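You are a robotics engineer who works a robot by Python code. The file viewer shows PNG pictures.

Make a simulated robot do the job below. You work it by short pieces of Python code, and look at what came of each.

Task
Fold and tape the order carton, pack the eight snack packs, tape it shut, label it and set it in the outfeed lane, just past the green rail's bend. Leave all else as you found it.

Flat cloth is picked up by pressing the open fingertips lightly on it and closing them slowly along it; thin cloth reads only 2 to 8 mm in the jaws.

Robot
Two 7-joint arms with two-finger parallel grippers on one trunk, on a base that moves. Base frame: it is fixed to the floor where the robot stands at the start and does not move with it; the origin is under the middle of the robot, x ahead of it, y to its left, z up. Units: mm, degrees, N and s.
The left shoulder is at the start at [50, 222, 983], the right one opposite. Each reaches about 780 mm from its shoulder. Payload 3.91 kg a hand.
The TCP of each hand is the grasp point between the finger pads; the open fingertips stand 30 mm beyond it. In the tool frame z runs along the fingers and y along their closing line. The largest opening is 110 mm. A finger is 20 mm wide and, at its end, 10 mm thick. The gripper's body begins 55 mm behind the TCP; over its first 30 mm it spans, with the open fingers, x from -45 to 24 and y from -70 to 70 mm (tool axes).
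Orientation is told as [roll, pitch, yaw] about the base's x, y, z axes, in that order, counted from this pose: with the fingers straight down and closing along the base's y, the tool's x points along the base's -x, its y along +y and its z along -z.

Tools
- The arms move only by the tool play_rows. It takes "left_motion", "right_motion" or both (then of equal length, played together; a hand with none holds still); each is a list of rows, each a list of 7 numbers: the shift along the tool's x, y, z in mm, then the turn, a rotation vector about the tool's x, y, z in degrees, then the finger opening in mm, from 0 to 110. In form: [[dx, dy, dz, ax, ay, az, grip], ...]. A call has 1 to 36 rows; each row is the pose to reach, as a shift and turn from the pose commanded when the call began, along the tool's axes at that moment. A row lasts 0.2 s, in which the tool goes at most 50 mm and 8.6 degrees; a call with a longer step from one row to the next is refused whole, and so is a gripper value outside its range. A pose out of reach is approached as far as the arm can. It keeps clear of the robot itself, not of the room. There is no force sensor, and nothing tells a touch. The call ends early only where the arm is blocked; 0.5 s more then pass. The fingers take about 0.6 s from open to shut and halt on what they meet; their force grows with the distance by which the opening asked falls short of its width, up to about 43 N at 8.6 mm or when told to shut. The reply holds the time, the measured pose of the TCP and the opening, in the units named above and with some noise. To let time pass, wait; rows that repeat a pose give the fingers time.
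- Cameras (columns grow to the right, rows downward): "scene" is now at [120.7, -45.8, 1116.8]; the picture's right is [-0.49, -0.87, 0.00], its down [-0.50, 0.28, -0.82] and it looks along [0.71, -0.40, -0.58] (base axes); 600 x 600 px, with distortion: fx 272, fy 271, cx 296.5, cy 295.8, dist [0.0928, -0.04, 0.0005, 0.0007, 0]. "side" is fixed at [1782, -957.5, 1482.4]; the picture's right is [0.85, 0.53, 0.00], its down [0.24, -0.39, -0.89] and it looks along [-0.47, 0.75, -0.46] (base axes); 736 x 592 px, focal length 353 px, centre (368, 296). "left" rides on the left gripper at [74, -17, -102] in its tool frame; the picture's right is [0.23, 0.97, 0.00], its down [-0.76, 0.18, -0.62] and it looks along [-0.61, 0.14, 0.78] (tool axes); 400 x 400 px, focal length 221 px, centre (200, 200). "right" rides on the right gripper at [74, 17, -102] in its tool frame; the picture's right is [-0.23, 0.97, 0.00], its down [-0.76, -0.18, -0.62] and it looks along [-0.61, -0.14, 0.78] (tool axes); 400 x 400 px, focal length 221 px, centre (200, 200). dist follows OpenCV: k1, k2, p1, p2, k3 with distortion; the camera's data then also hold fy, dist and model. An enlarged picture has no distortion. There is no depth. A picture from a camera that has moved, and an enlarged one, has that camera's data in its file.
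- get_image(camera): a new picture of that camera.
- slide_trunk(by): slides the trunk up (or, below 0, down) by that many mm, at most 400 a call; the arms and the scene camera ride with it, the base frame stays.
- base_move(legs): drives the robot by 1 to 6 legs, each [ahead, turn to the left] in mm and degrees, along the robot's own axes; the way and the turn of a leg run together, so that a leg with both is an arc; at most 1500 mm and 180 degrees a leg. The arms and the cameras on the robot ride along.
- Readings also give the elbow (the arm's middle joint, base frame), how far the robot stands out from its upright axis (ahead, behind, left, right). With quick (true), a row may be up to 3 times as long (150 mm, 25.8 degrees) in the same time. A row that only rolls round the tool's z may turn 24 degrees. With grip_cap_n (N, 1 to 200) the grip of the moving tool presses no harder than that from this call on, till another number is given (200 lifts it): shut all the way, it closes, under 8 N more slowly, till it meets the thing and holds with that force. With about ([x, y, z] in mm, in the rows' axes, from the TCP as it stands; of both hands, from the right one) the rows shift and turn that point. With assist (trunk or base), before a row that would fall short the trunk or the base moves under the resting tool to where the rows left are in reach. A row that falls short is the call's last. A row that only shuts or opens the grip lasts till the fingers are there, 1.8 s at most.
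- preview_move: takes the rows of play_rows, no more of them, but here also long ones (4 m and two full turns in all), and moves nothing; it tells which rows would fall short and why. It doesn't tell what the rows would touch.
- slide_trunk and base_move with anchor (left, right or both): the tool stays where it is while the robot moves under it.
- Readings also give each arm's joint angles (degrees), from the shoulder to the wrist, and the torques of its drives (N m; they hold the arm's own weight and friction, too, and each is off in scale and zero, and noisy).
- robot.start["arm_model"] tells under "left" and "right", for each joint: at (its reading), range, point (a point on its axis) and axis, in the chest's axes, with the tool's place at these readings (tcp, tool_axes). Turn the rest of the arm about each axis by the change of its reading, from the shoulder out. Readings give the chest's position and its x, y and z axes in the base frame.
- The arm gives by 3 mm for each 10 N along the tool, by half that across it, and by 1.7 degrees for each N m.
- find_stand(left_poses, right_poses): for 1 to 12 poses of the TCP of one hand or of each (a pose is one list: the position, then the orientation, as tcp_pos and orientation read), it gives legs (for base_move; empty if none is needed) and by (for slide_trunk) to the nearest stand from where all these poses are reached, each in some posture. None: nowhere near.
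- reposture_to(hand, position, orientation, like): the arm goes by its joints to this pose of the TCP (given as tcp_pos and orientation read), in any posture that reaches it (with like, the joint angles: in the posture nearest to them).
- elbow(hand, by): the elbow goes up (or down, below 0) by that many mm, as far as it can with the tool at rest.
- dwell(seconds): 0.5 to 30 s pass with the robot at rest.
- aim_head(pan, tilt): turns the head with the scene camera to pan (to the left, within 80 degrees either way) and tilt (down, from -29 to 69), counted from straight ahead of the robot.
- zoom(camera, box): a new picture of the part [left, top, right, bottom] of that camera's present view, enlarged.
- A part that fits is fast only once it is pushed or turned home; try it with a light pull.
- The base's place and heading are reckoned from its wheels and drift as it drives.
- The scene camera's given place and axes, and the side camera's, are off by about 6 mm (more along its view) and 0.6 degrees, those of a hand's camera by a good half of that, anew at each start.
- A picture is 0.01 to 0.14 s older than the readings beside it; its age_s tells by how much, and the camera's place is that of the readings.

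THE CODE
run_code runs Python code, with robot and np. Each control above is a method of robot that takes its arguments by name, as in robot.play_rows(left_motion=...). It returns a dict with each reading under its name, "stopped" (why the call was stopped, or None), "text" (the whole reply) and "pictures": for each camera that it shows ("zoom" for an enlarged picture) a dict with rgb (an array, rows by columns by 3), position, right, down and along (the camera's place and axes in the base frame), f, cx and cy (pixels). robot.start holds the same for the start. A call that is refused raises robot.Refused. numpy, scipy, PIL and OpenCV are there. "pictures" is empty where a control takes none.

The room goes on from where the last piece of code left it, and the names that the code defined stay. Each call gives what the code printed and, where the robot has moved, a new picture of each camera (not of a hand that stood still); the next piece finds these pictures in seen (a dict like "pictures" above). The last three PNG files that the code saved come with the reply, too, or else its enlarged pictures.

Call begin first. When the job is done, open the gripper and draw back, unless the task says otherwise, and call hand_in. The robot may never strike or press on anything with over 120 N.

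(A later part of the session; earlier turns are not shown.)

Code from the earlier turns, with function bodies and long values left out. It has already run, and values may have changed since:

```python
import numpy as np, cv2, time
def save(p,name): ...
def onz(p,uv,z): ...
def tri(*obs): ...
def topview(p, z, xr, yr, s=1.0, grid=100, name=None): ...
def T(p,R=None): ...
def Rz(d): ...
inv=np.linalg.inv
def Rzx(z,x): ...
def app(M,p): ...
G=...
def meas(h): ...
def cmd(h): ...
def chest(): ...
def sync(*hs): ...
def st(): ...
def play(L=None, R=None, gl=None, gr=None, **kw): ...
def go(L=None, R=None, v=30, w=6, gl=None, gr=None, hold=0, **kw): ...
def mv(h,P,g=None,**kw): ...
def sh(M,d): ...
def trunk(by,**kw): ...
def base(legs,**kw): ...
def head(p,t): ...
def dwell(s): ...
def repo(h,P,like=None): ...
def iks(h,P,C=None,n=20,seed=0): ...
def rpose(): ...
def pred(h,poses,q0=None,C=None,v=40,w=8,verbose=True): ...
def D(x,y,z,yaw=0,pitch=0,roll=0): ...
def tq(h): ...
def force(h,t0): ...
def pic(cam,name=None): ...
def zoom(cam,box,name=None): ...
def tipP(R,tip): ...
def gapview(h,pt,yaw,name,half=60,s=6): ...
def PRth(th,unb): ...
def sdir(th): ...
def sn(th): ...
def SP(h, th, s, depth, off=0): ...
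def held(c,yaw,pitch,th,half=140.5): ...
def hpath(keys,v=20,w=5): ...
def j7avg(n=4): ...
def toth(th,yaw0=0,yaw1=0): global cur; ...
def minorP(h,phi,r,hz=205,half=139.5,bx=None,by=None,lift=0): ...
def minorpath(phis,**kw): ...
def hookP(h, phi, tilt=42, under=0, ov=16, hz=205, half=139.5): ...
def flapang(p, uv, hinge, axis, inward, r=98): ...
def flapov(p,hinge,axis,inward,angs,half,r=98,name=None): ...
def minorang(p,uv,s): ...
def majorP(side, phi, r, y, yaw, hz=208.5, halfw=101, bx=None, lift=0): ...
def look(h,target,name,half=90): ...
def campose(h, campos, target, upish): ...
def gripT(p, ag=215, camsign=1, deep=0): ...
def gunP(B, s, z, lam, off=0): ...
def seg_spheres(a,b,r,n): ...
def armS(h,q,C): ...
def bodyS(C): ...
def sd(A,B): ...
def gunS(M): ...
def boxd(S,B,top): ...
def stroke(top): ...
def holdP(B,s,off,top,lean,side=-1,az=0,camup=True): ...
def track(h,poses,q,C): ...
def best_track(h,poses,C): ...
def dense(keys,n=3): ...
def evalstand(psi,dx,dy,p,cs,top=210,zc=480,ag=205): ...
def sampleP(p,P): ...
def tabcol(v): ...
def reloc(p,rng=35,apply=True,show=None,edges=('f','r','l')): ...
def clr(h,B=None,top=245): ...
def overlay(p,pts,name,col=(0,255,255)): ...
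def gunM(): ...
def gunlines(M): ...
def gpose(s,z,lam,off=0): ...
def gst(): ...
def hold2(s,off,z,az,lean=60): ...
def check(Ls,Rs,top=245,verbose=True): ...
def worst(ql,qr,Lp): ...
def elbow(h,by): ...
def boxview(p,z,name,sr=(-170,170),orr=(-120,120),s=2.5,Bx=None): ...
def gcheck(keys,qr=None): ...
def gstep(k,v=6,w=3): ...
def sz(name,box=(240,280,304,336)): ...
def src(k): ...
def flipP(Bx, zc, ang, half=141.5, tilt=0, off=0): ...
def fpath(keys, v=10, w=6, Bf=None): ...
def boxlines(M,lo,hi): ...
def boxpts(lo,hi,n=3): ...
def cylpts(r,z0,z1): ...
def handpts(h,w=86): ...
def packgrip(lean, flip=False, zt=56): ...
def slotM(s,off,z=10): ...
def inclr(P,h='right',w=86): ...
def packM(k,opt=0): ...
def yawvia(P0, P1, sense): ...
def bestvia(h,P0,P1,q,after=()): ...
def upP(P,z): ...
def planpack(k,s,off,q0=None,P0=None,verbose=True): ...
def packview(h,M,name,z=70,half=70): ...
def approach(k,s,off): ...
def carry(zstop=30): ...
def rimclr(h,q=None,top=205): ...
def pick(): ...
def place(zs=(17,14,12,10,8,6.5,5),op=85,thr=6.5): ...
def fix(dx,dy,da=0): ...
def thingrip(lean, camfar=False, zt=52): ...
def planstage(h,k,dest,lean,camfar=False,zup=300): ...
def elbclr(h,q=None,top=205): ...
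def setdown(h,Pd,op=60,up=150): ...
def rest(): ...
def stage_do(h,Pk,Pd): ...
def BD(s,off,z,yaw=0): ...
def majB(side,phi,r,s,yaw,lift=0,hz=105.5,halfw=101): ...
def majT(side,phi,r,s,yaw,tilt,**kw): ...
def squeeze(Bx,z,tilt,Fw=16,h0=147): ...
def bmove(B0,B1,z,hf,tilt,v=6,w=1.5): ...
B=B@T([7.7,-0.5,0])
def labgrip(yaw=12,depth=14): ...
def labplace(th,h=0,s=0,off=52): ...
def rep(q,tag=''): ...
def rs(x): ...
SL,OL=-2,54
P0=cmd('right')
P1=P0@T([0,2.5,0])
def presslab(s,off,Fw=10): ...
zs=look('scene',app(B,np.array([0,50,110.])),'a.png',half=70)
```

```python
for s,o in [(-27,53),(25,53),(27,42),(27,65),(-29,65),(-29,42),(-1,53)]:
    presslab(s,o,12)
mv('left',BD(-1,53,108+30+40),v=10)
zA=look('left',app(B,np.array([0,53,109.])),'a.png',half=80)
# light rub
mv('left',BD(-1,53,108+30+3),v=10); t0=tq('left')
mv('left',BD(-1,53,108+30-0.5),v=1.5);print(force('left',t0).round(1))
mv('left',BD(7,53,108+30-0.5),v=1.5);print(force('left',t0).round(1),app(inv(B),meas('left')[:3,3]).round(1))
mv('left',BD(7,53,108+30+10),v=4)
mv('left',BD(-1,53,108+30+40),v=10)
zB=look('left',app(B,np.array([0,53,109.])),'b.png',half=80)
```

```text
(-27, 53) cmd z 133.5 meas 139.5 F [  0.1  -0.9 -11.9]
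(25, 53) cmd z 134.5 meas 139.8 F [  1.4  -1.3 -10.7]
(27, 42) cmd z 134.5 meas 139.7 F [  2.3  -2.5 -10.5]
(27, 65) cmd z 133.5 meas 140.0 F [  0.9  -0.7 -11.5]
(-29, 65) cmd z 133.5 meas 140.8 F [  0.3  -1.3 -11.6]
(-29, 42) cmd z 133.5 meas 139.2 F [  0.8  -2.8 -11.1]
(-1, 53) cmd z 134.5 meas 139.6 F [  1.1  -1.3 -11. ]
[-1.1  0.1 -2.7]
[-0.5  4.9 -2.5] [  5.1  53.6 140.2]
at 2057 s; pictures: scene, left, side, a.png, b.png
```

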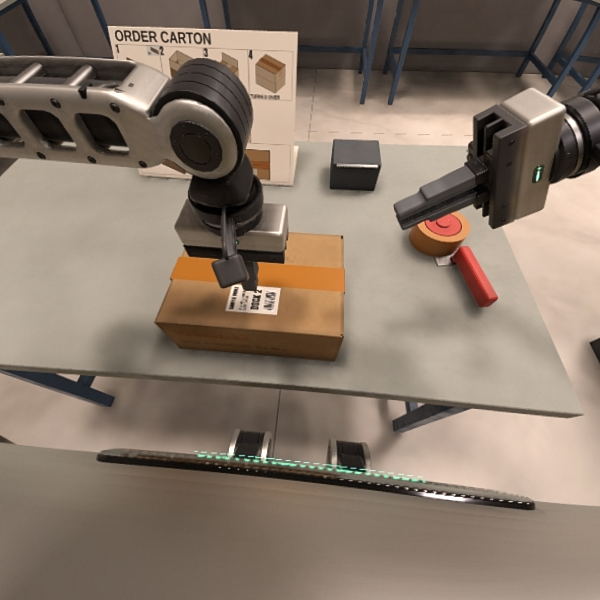

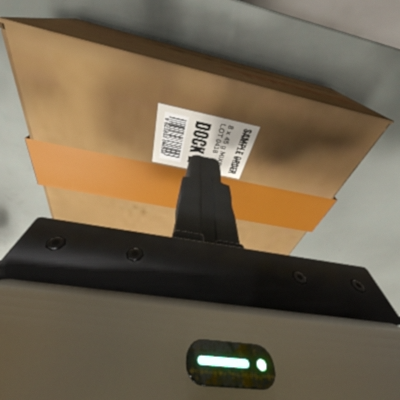

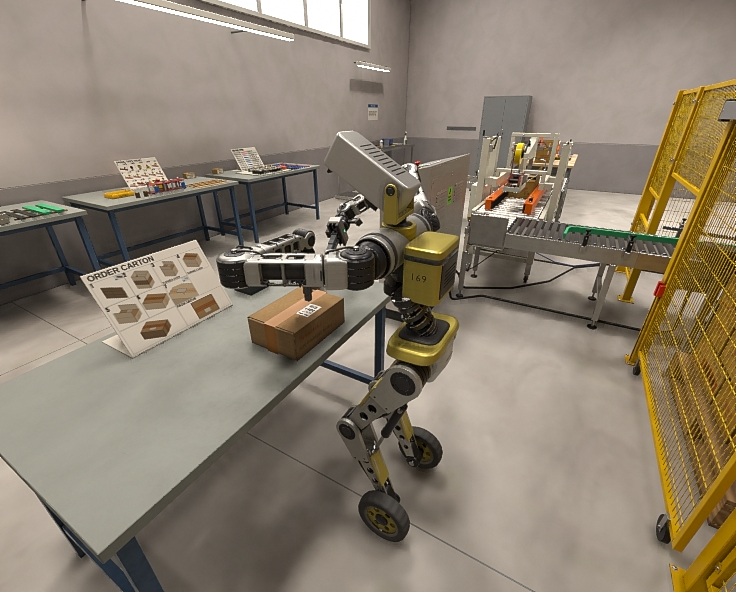

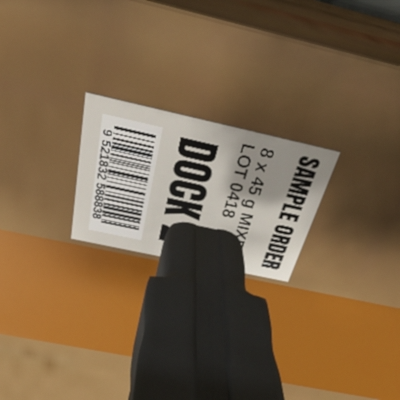

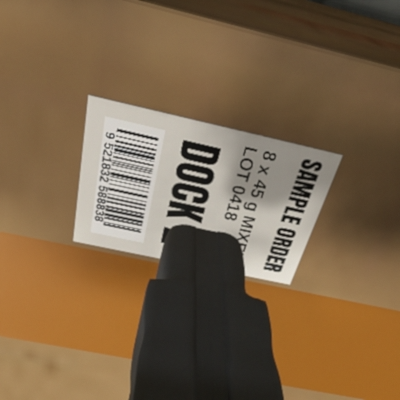

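```python
mv('left',D(150,-600,300,0),v=25)
trunk(95); sync('left','right')
p=pic('scene'); zs=look('scene',app(B,np.array([0,0,108.])),None,half=110)
boxview(zs,108.5,'a.png')
head(-80,20)
p=pic('scene','b.png'); st()
z=robot.zoom(camera='side',box=[460,130,736,350])['pictures']['zoom']; save(z,'c.png')
```

```text
left pos [ 151.2 -600.6  396.7] z [ 0.01 -0.   -1.  ] y [ 0.01  1.   -0.  ] w 0.0 err [ 1.2 -0.3  1.7] aerr [ 0.   0.  -0.1] q [ 103.   63.  -82.  115.  104. -104.   54.]
right pos [ 138.6 -978.3  369.6] z [-0.2   0.86 -0.46] y [-0.    0.47  0.88] w 6.1 err [-0.3  0.1  1.1] aerr [0. 0. 0.] q [ 131.   50. -146.  111.    4.   52.  170.]
chest [-230.1 -861.   473.8] hd -0.5 t 2062.5
at 2063 s; pictures: scene, right, left, side, a.png, b.png, c.png
```

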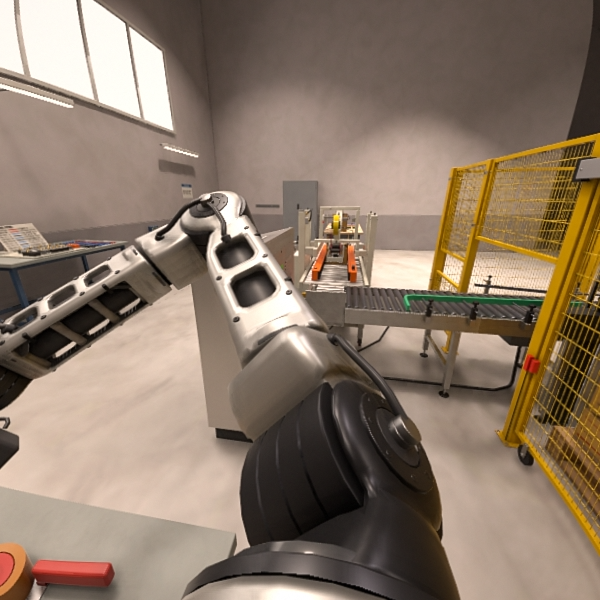

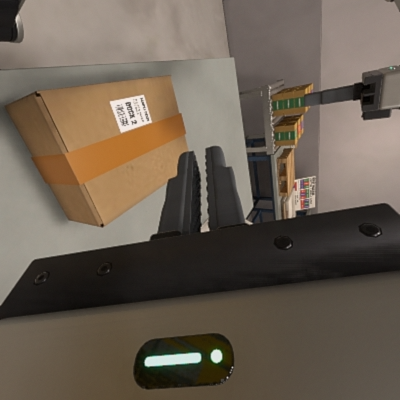

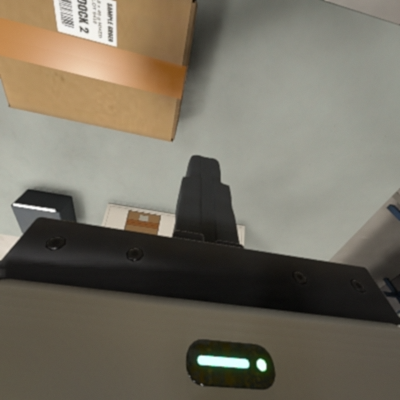

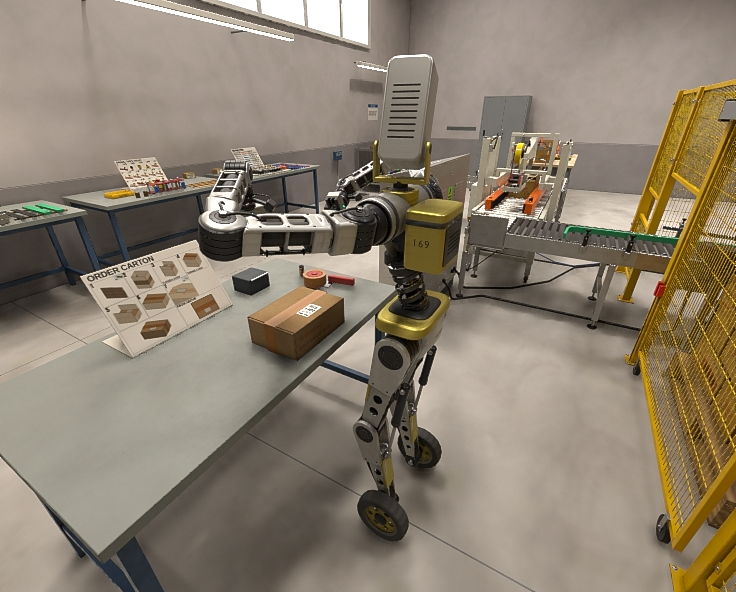

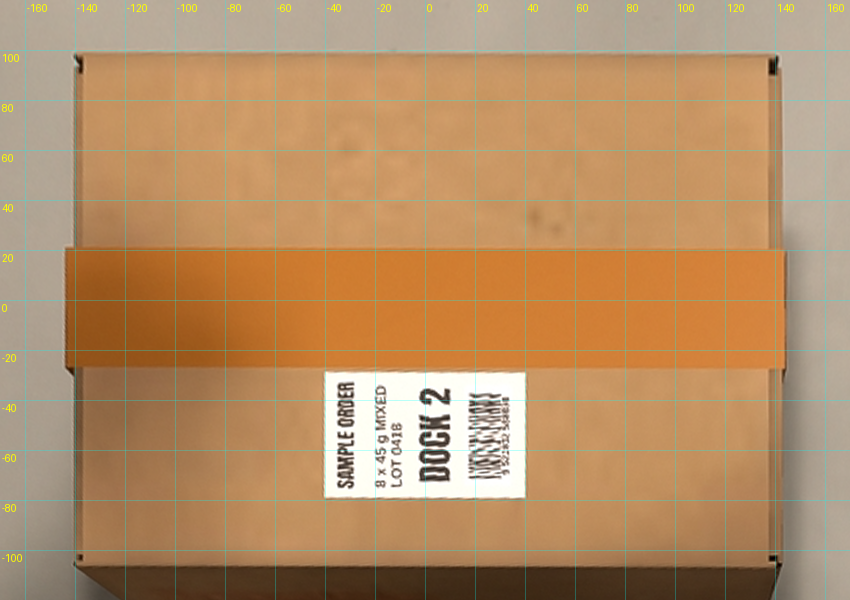

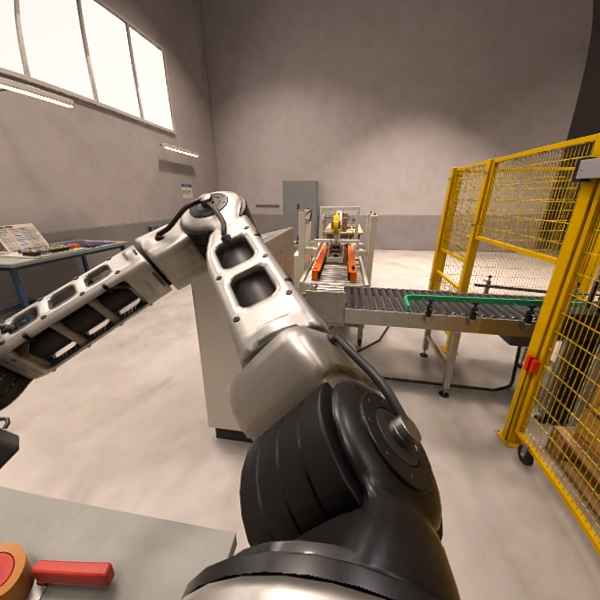

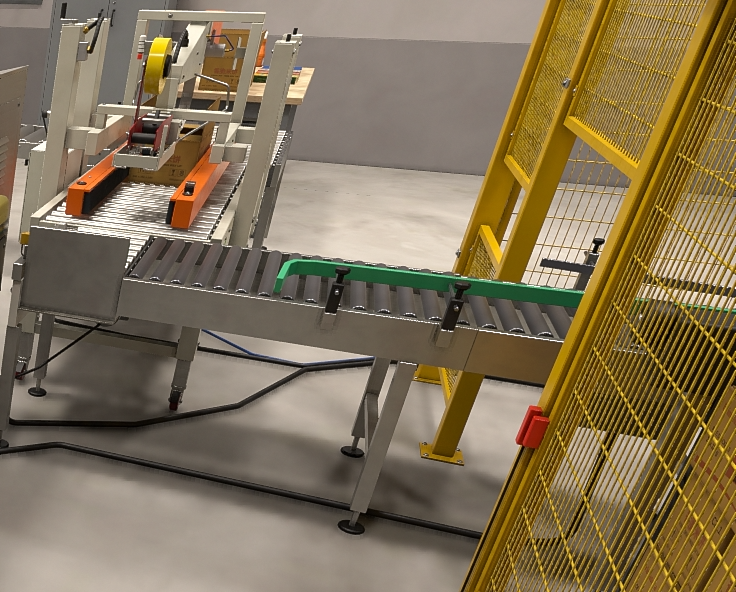

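```python
G.pA=p
zA1=zoom('scene',[380,250,560,430],'a.png')
Pr=D(150,-1060,397,0)
sol=iks('right',Pr)
for s_ in sol[:8]: print(np.round(s_[0] if isinstance(s_,tuple) else s_,0))
print(robot.start.keys())
r=robot.dwell(seconds=0.5);print(r['text'][:1500])
```

```text
[ 110.   51.  -92.  114.  -73.   98. -117.]
[109.  51. -90. 114. 107. -98.  63.]
[-40. 136.  52. 114. 121. -78.  55.]
dict_keys(['stopped', 'text', 't', 'left_tcp_pos', 'left_orientation', 'left_width', 'left_joint angles', 'left_joint torques', 'left_elbow', 'right_tcp_pos', 'right_orientation', 'right_width', 'right_joint angles', 'right_joint torques', 'right_elbow', 'trunk travel left (down, up)', 'robot x, y, heading', 'stands out', 'chest position', 'chest axes', 'head pan, tilt', 'pictures', 'arm_model'])
t: 2063.0
left_tcp_pos: [976.9, -342.7, 1156.7]
left_orientation: [-0.1, -0.4, 179.9]
left_width: 0.0
left_joint angles: [102.8, 63.0, -82.3, 115.1, 103.5, -104.3, 54.2]
left_joint torques: [10.55, -0.59, 6.94, -0.21, -0.03, -0.01, -0.07]
left_elbow: [1157.6, -558.4, 1268.5]
right_tcp_pos: [987.0, 35.1, 1129.7]
right_orientation: [62.3, 5.2, -169.4]
right_width: 6.1
right_joint angles: [130.7, 49.9, -146.2, 111.2, 3.5, 51.8, 169.9]
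right_joint torques: [9.42, -3.29, 5.05, -1.29, 0.73, 0.19, -0.09]
right_elbow: [1146.6, 363.0, 1350.2]
trunk travel left (down, up): [-474.0, 9.0]
robot x, y, heading: [1353.5, -82.1, 180.1]
stands out: [455.0, 293.0, 543.0, 518.0]
chest position: [1356.5, -79.8, 1233.8]
chest axes: [[-1.0, 0.0018, 0.0], [-0.0018, -1.0, 0.0], [0.0, 0.0, 1.0]]
head pan, tilt: [-80.1, 20.0]
at 2063 s; pictures: scene, side, a.png
```

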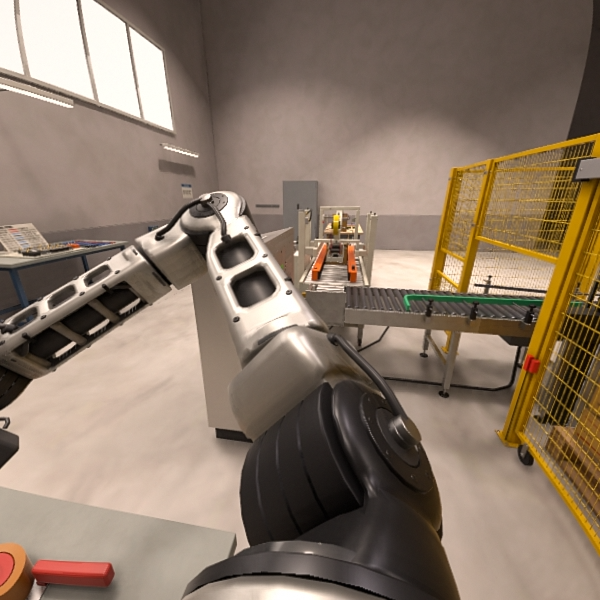

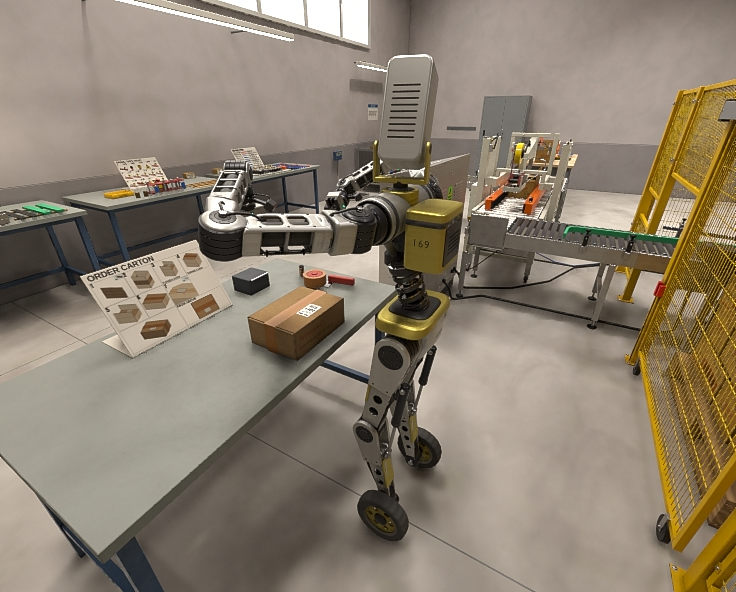

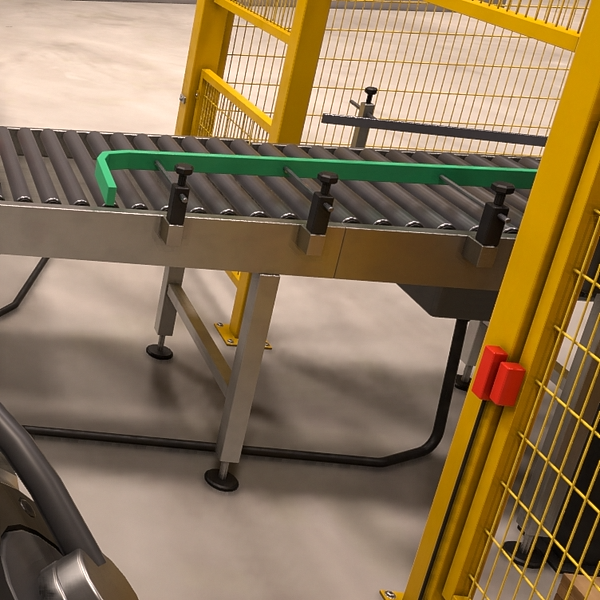

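```python
head(0,45)
repo('right',Pr,like=[103,55,-85,115,104,-100,60]); sync('left','right'); st()
p=pic('scene');print(reloc(p)); sync('left','right');print(rpose())
G.Wtable=G.W.copy()
# approx features in W
for nm,uv in [('leg',(221,482)),('farleg',(159,353)),('post',(400,600)),('farpost',(240,338)),('cable1',(30,433)),('cable2',(385,463)),('cable3',(430,448))]:
    print(nm,onz(zA1,uv,-760).round(0))
for nm,uv in [('post',(508,440)),('wheel',(527,463)),('cab',(217,437)),('cab2',(250,442)),('leg',(444,394))]:
    print(nm,onz(G.pA,uv,-760).round(0))
```

```text
left pos [ 151.3 -600.6  396.8] z [ 0.01 -0.   -1.  ] y [ 0.01  1.   -0.  ] w 0.0 err [0. 0. 0.] aerr [0. 0. 0.] q [ 103.   63.  -82.  115.  104. -105.   54.]
right pos [  149.3 -1059.9   395.8] z [-0.01  0.   -1.  ] y [0. 1. 0.] w 6.1 err [0. 0. 0.] aerr [0. 0. 0.] q [ 103.   51.  -82.  114.  105. -103.   64.]
chest [-229.2 -860.1  470. ] hd -0.5 t 2069.0
reloc [-0.07  0.66  0.02] inl 69 / 74 y-edge 13 rms 0.40
[[ 1.   -0.    0.   -0.33]
 [ 0.    1.    0.    0.66]
 [ 0.    0.    1.    0.  ]
 [ 0.    0.    0.    1.  ]]
(np.float64(-227.13786954652937), np.float64(-858.1286129753817), np.float64(-0.2604419258012854))
leg [ -964. -2816.  -760.]
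farleg [ -963. -3358.  -760.]
post [-1194. -2517.  -760.]
farpost [-1212. -3482.  -760.]
cable1 [ -564. -2926.  -760.]
cable2 [-1358. -2951.  -760.]
cable3 [-1490. -3029.  -760.]
post [-1205. -2467.  -760.]
wheel [-1225. -2317.  -760.]
cab [  521. -2166.  -760.]
cab2 [  310. -2163.  -760.]
leg [ -969. -2828.  -760.]
at 2069 s; pictures: scene, right, side
```

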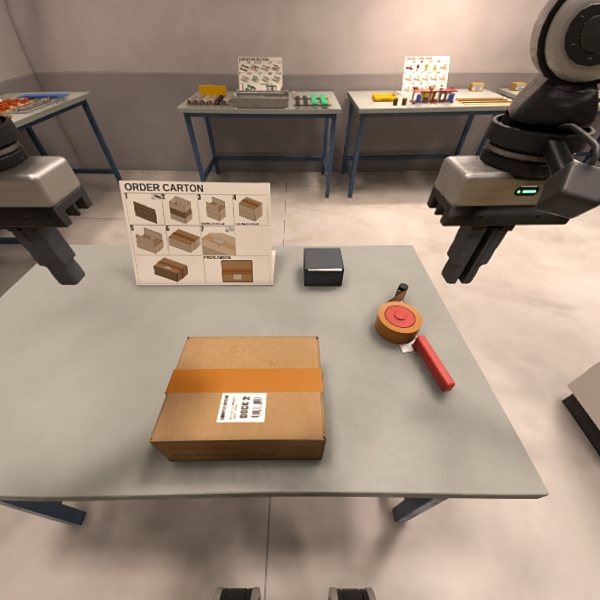

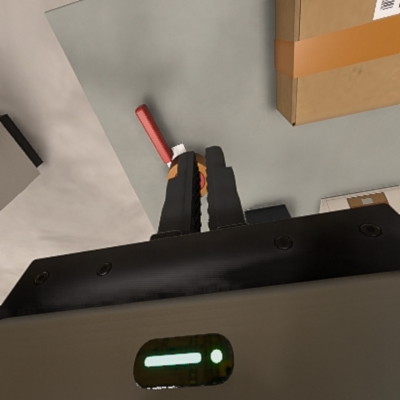

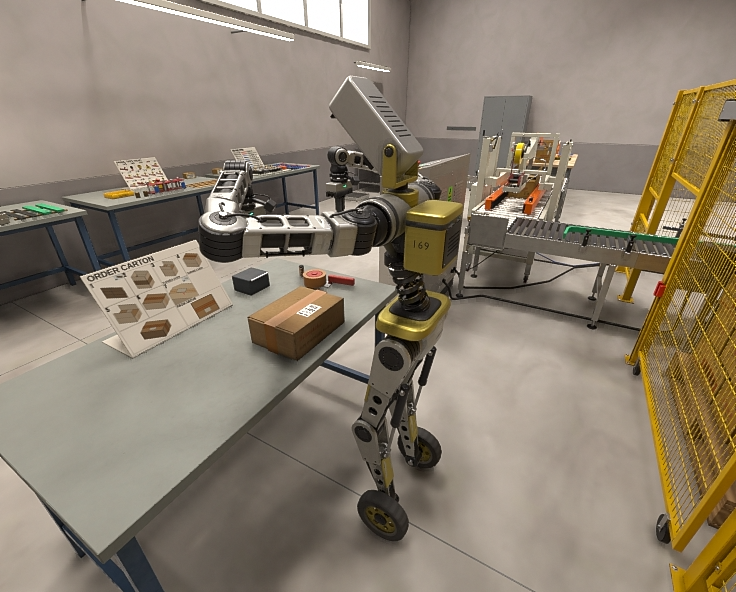

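```python
base([[-250,0]]); print(rpose())
x,y,hd=rpose()
base([[0,-90-hd]]); print(rpose())
base([[750,0]]); print(rpose()); sync('left','right')
head(-10,25)
G.pB=pic('scene','a.png')
zB1=zoom('scene',[250,200,490,440],'b.png')
```

```text
(np.float64(-481.2473104790622), np.float64(-858.8300607322872), np.float64(-0.6604419258012856))
(np.float64(-479.4234408406878), np.float64(-855.0414594676756), np.float64(-88.56044192580127))
(np.float64(-457.6502859820273), np.float64(-1606.493300723987), np.float64(-88.06044192580129))
at 2081 s; pictures: scene, right, left, side, a.png, b.png
```

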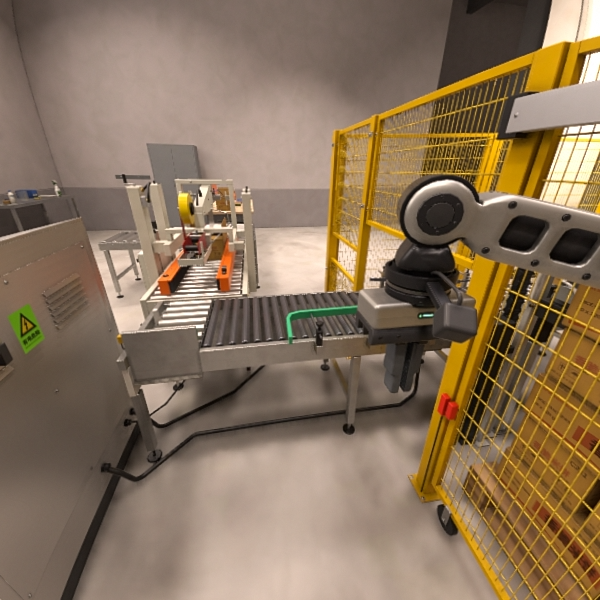

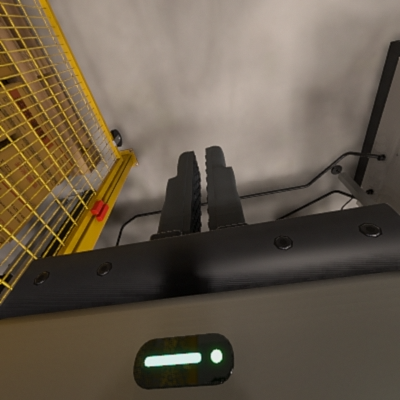

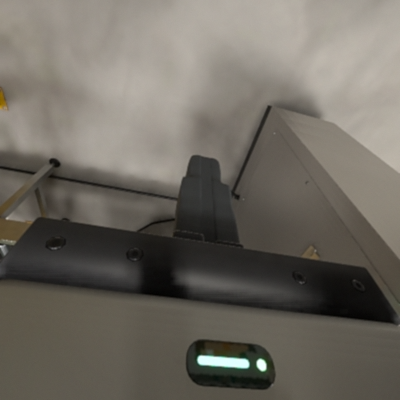

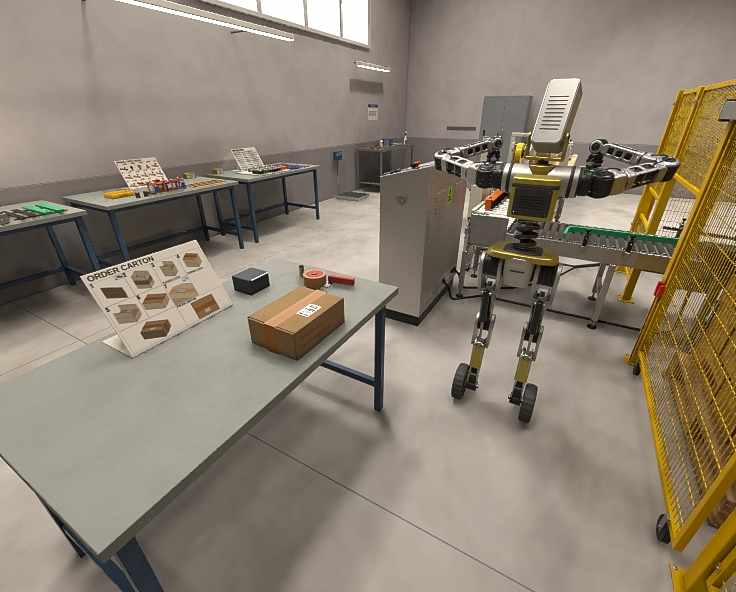

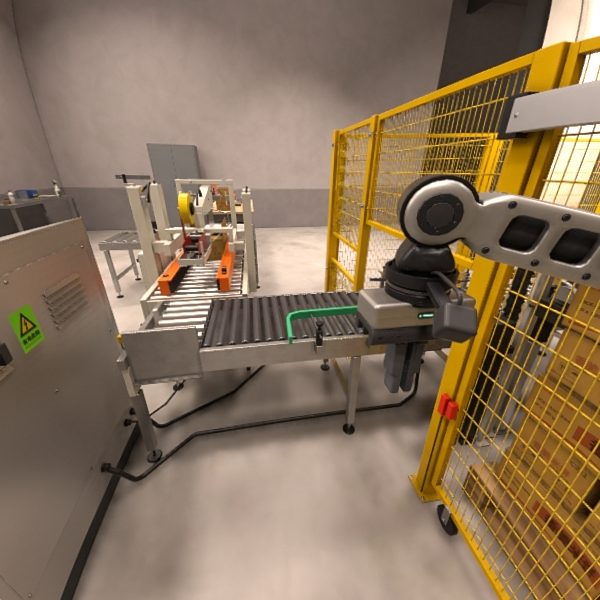

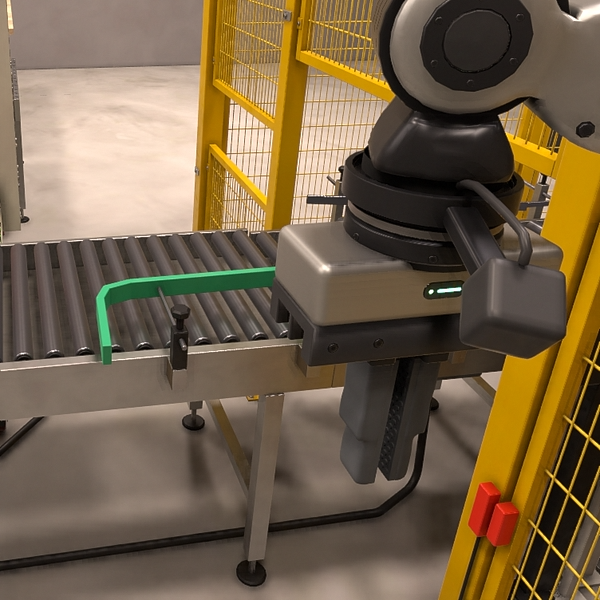

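```python
def RB():
    x,y,hd=rpose(); return T([x,y,0],Rz(hd))
Lq=RB()@D(330,200,130,0);Rq=RB()@D(330,-200,130,0)
print(pred('left',[Lq]),pred('right',[Rq]))
go(L=Lq,R=Rq,v=30); st()
G.pB=pic('scene','a.png')
zB1=zoom('scene',[250,200,490,440],'b.png')
for nm,uv in [('postfoot',(418,497)),('postfoot2',(409,477)),('wheel',(452,533)),('leg',(348,430)),('farleg',(325,367)),('legL',(153,457)),('cab',(103,470)),('cable',(200,434)),('cable',(410,404))]:
    print(nm,onz(G.pB,uv,-760).round(0))
r=robot.dwell(seconds=0.5);print(r['stands out'])
```

```text
left [ 30.  49. -53. 123.  53. -97.  58.] err 0.0 minmargin 11 elb [  -16. -1758.   295.]
right [ 36.  51. -59. 122.  56. -94.  61.] err 0.0 minmargin 13 elb [ -895. -1797.   313.]
(array([ 30.14,  48.91, -52.51, 122.5 ,  53.28, -97.3 ,  58.46]), np.float64(0.015260929250910103), np.float64(11.25803210883737)) (array([ 35.78,  51.38, -59.36, 122.43,  55.87, -93.6 ,  60.86]), np.float64(0.014815317939460575), np.float64(13.062624274148234))
left pos [ -247.4 -1928.8   130.1] z [ 0. -0. -1.] y [1.   0.03 0.  ] w 0.0 err [-0.8  1.   0.1] aerr [-0.1 -0.1  0. ] q [  73.   55. -103.  123.   67.  -74.   72.]
right pos [ -646.7 -1944.5   130.2] z [ 0.  0. -1.] y [1.   0.04 0.  ] w 6.1 err [-0.3 -1.1  0.2] aerr [ 0.1 -0.2  0.3] q [  74.   55. -103.  122.   67.  -73.   71.]
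chest [ -457.8 -1607.5   466. ] hd -88.1 t 2083.7
postfoot [-1132. -2448.  -760.]
postfoot2 [-1137. -2535.  -760.]
wheel [-1196. -2304.  -760.]
leg [ -924. -2820.  -760.]
farleg [ -922. -3372.  -760.]
legL [  129. -2814.  -760.]
cab [  349. -2783.  -760.]
cable [  -85. -2914.  -760.]
cable [-1376. -2957.  -760.]
[375.0, 293.0, 517.0, 519.0]
at 2084 s; pictures: scene, right, left, side, a.png, b.png
```

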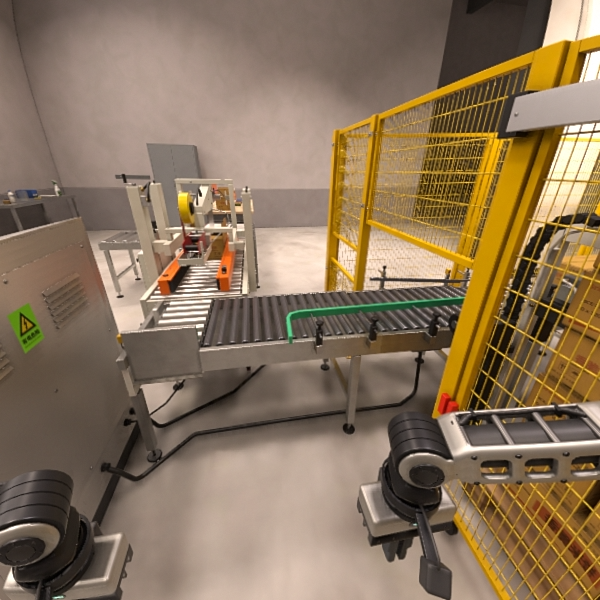

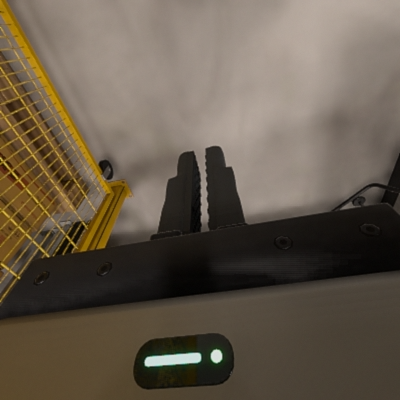

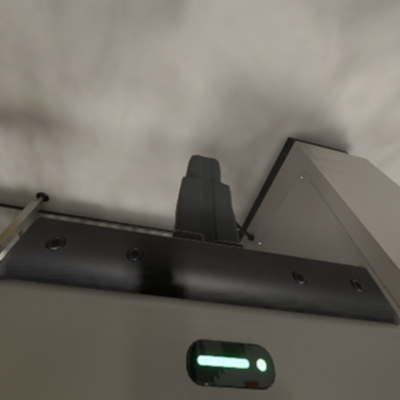

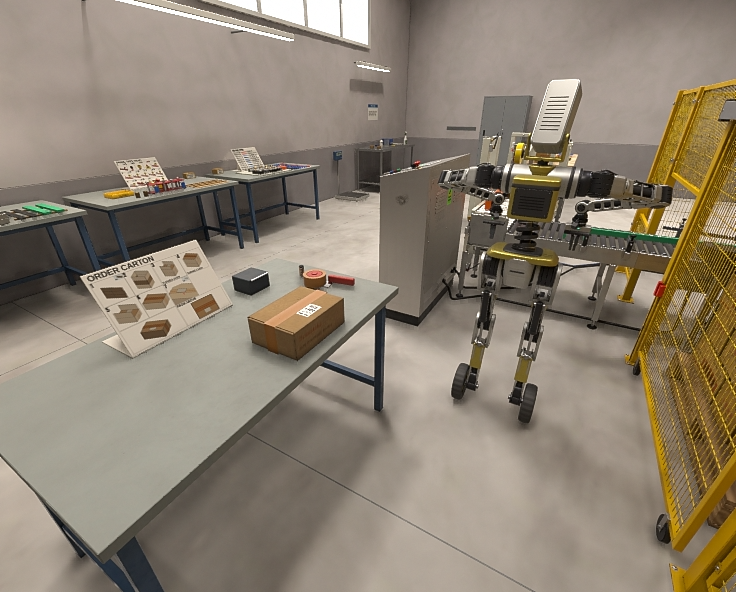

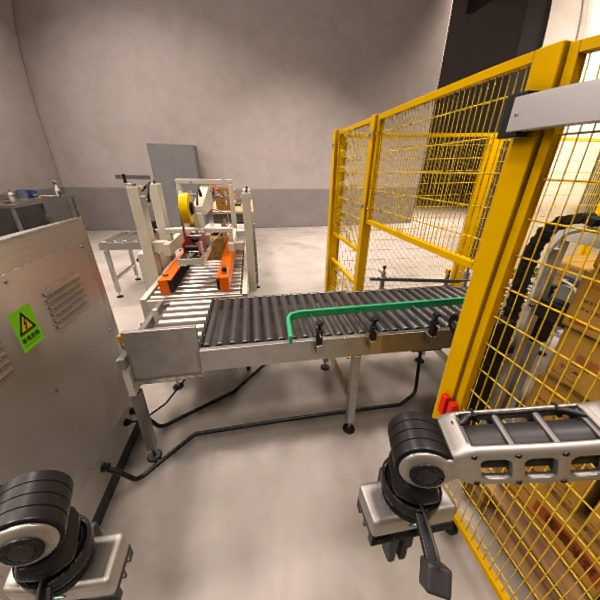

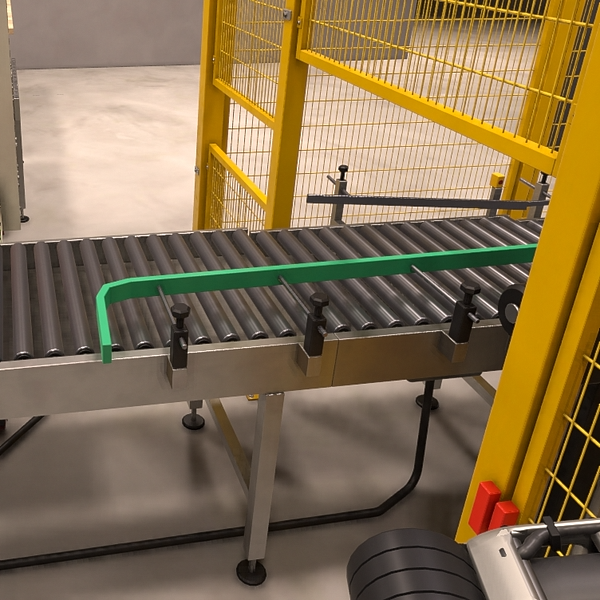

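```python
base([[620,0]]); print(rpose()); sync('left','right')
head(-20,35)
G.pC=pic('scene','a.png')
zC1=zoom('scene',[200,170,460,430],'b.png')
```

```text
(np.float64(-437.2517271687773), np.float64(-2226.733898233004), np.float64(-88.46044192580128))
at 2089 s; pictures: scene, right, left, side, a.png, b.png
```

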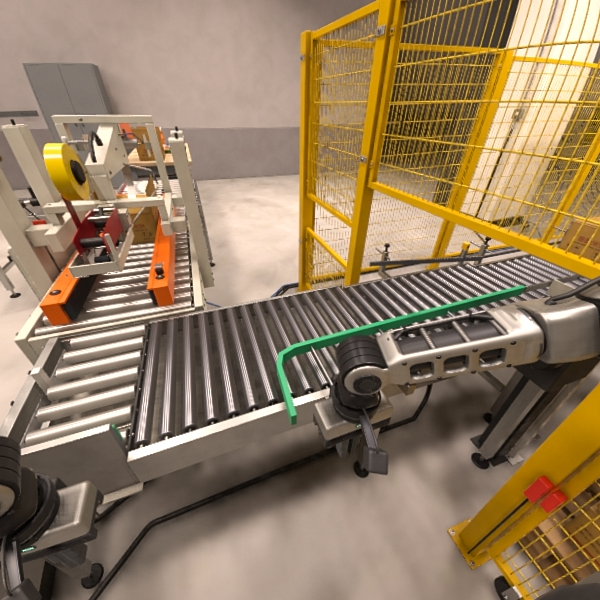

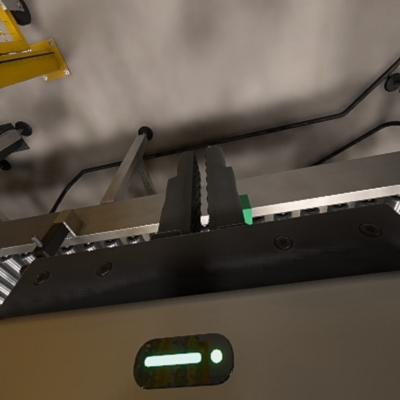

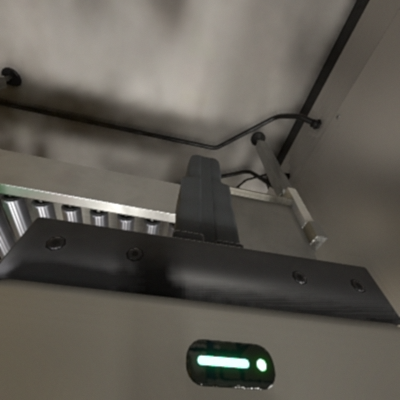

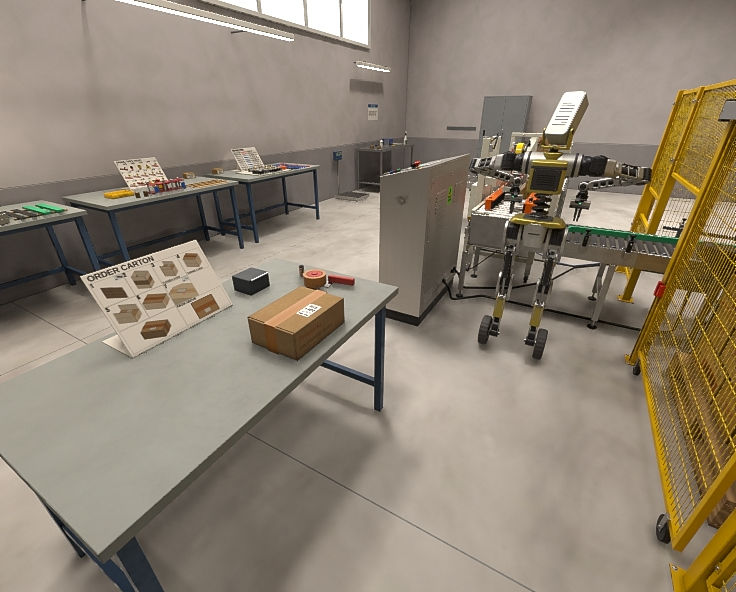

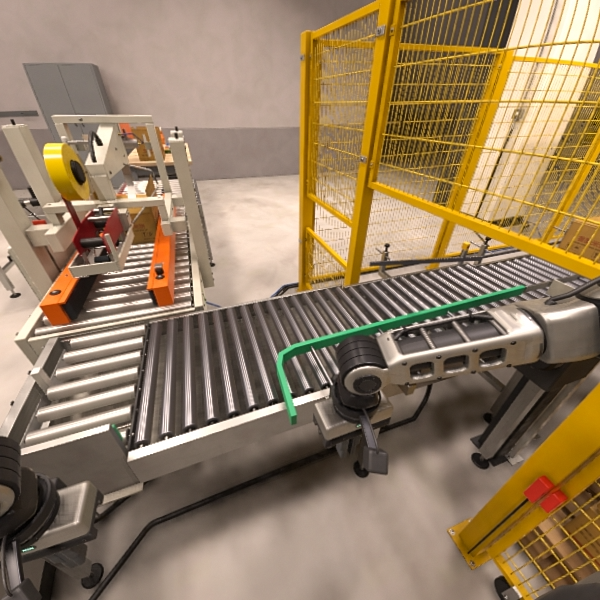

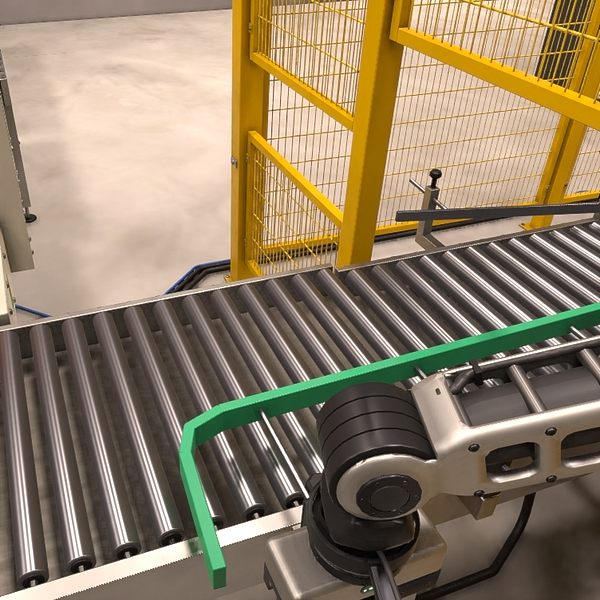

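```python
pairs={'tiptop':((106,345),(219,568)),'tipbot':((107,362),(220,587)),'knobfar':((343,168),(436,173)),'darkend':((308,199),(398,216)),'bendtop':((104,284),(184,424)),'hinge':((197,171),(234,163)),'barcorner':((297,57),(400,36)),'rod':((160,286),(260,412))}
for k,(a,b) in pairs.items():
    P_,e=tri((zB1,a),(zC1,b));print(k,P_.round(0),e.round(1), '| with A' )
print(tri((zA1,(108,190)),(zB1,(106,345))), tri((zA1,(371,90)),(zB1,(343,168))))
for nm,uv in [('postfoot',(470,568)),('postfoot2',(447,533)),('leg',(361,470)),('legL',(92,575)),('cable',(153,522))]:
    print(nm,onz(G.pC,uv,-760).round(0))
```

```text
tiptop [ -584. -2727.   -34.] [0.1 0.1] | with A
tipbot [ -585. -2725.   -68.] [0.4 0.4] | with A
knobfar [-1342. -3480.    -5.] [0.9 0.9] | with A
darkend [-1232. -3439.   -77.] [1. 1.] | with A
bendtop [ -604. -2940.   -32.] [1.4 1.4] | with A
hinge [-1121. -4251.  -268.] [0.2 0.2] | with A
barcorner [-1141. -3398.   322.] [3.9 3.9] | with A
rod [ -716. -2944.   -48.] [3. 3.] | with A
(array([ -592.82, -2703.16,   -26.56]), array([13.09, 13.09])) (array([-1403.67, -3552.39,   -31.98]), array([23.59, 23.59]))
postfoot [-1134. -2428.  -760.]
postfoot2 [-1129. -2533.  -760.]
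leg [ -926. -2820.  -760.]
legL [  127. -2818.  -760.]
cable [  -63. -2916.  -760.]
at 2089 s; pictures: none, as the robot has not moved
```

```python
def FP(x,y,z,p,yaw=0):
    a=np.radians(p);zz=Rz(yaw)@np.array([np.sin(a),0,-np.cos(a)]);xx=Rz(yaw)@np.array([-np.cos(a),0,-np.sin(a)])
    return T([x,y,z],Rzx(zz,xx))
Lq=RB()@FP(480,260,330,25,-35);Rq=RB()@FP(470,-330,380,15,0)
a=pred('left',[Lq]);b=pred('right',[Rq])
print(np.array(armS('right',b[0],chest()))[:,0].min())
assert a[1]<1.5 and b[1]<1.5
go(L=Lq,R=Rq,v=30); st()
head(-18,42)
G.pC=pic('scene','a.png');pl=pic('left');pr=pic('right')
save(pl,'b.png');save(pr,'c.png')
```

```text
left [ 95.  66. -90. 108.  90. -69.   8.] err 0.0 minmargin 21 elb [   54. -2404.   481.]
right [105.  66. -91. 102.  90. -89.  36.] err 0.0 minmargin 21 elb [ -916. -2424.   504.]
-916.0234616227813
left pos [ -164.4 -2700.5   329.1] z [-0.23 -0.35 -0.91] y [ 0.83 -0.55 -0.  ] w 0.0 err [ 0.  -0.5 -0.9] aerr [-0.   0.1  0.1] q [ 90.  66. -84. 108.  88. -70.   8.]
right pos [ -752.8 -2707.2   379.8] z [ 0.01 -0.26 -0.97] y [1.   0.03 0.  ] w 6.1 err [ 1.7 -1.3 -0.2] aerr [0.1 0.  0.2] q [ 96.  66. -81. 102.  87. -92.  36.]
chest [ -436.1 -2225.6   474.1] hd -88.5 t 2092.2
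at 2093 s; pictures: scene, right, left, side, a.png, b.png, c.png
```

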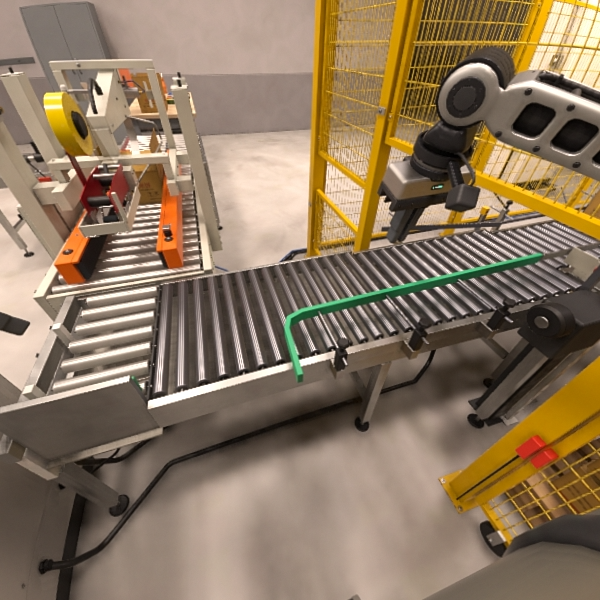

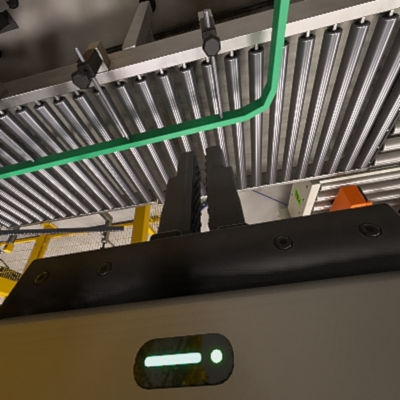

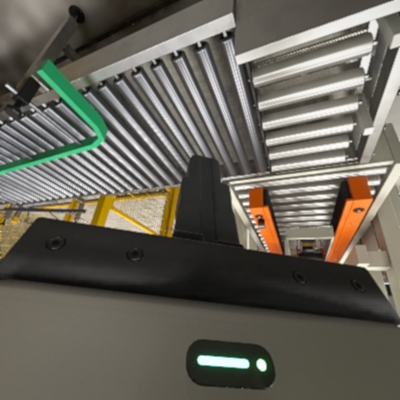

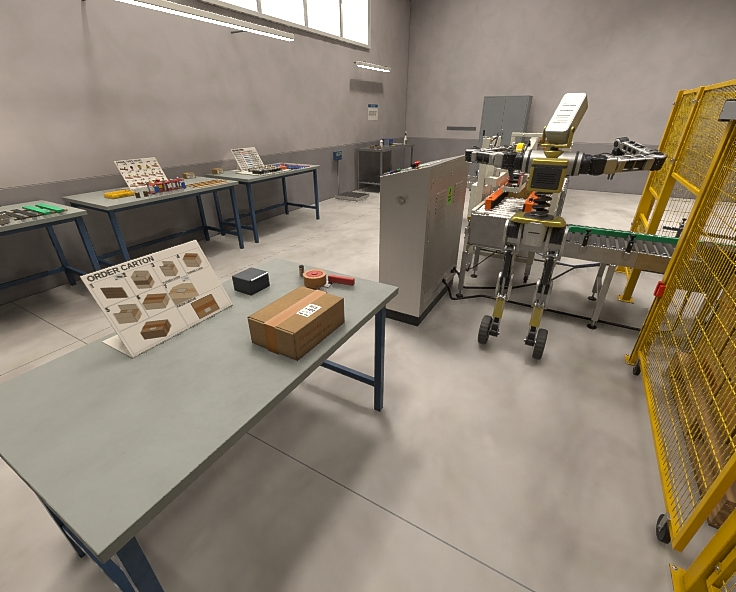

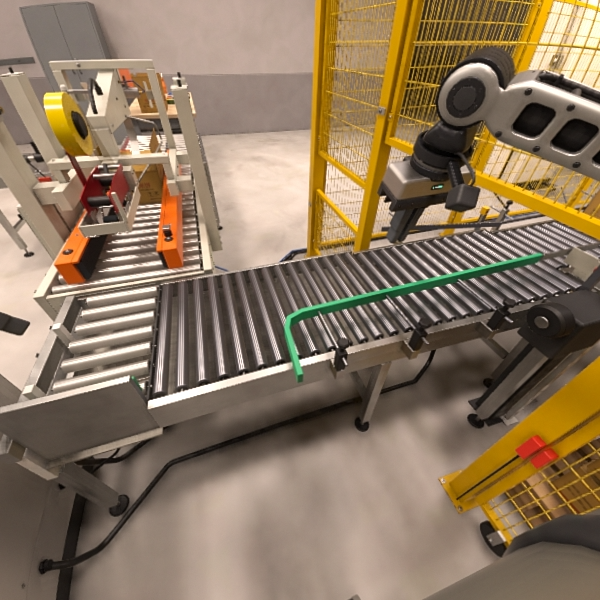

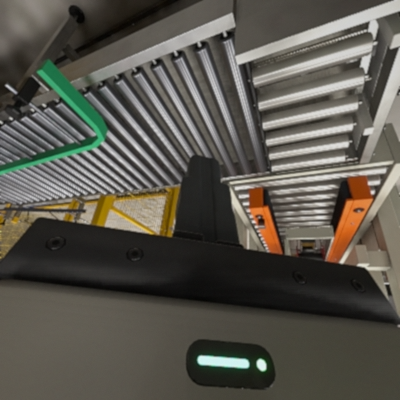

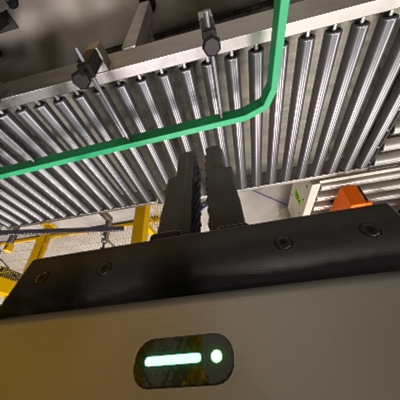

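```python
zC2=zoom('scene',[140,220,440,440],None)
zr=zoom('right',[130,0,330,200]);zl=zoom('left',[0,0,240,240])
print('knob1',tri((G.pC,(343,342)),(pr,(212,46)),(pl,(20,97))))
print('knob2',tri((G.pC,(426,329)),(pr,(81,81))))
print('tip',tri((G.pC,(300,374)),(pl,(43,65))))
topview(zC2,-90,(-1300,-200),(-3450,-2650),0.8,100,'a.png')
topview(zr,-90,(-1300,-200),(-3450,-2650),0.8,100,'b.png')
topview(zl,-90,(-1300,-200),(-3450,-2650),0.8,100,'c.png')
```

```text
knob1 (array([ -724.77, -2780.85,   -38.54]), array([16.48,  5.82, 19.64]))
knob2 (array([-1025.51, -2801.29,   -72.64]), array([2.47, 2.47]))
tip (array([ -585.31, -2734.17,   -53.04]), array([5.12, 5.12]))
at 2093 s; pictures: a.png, b.png, c.png
```

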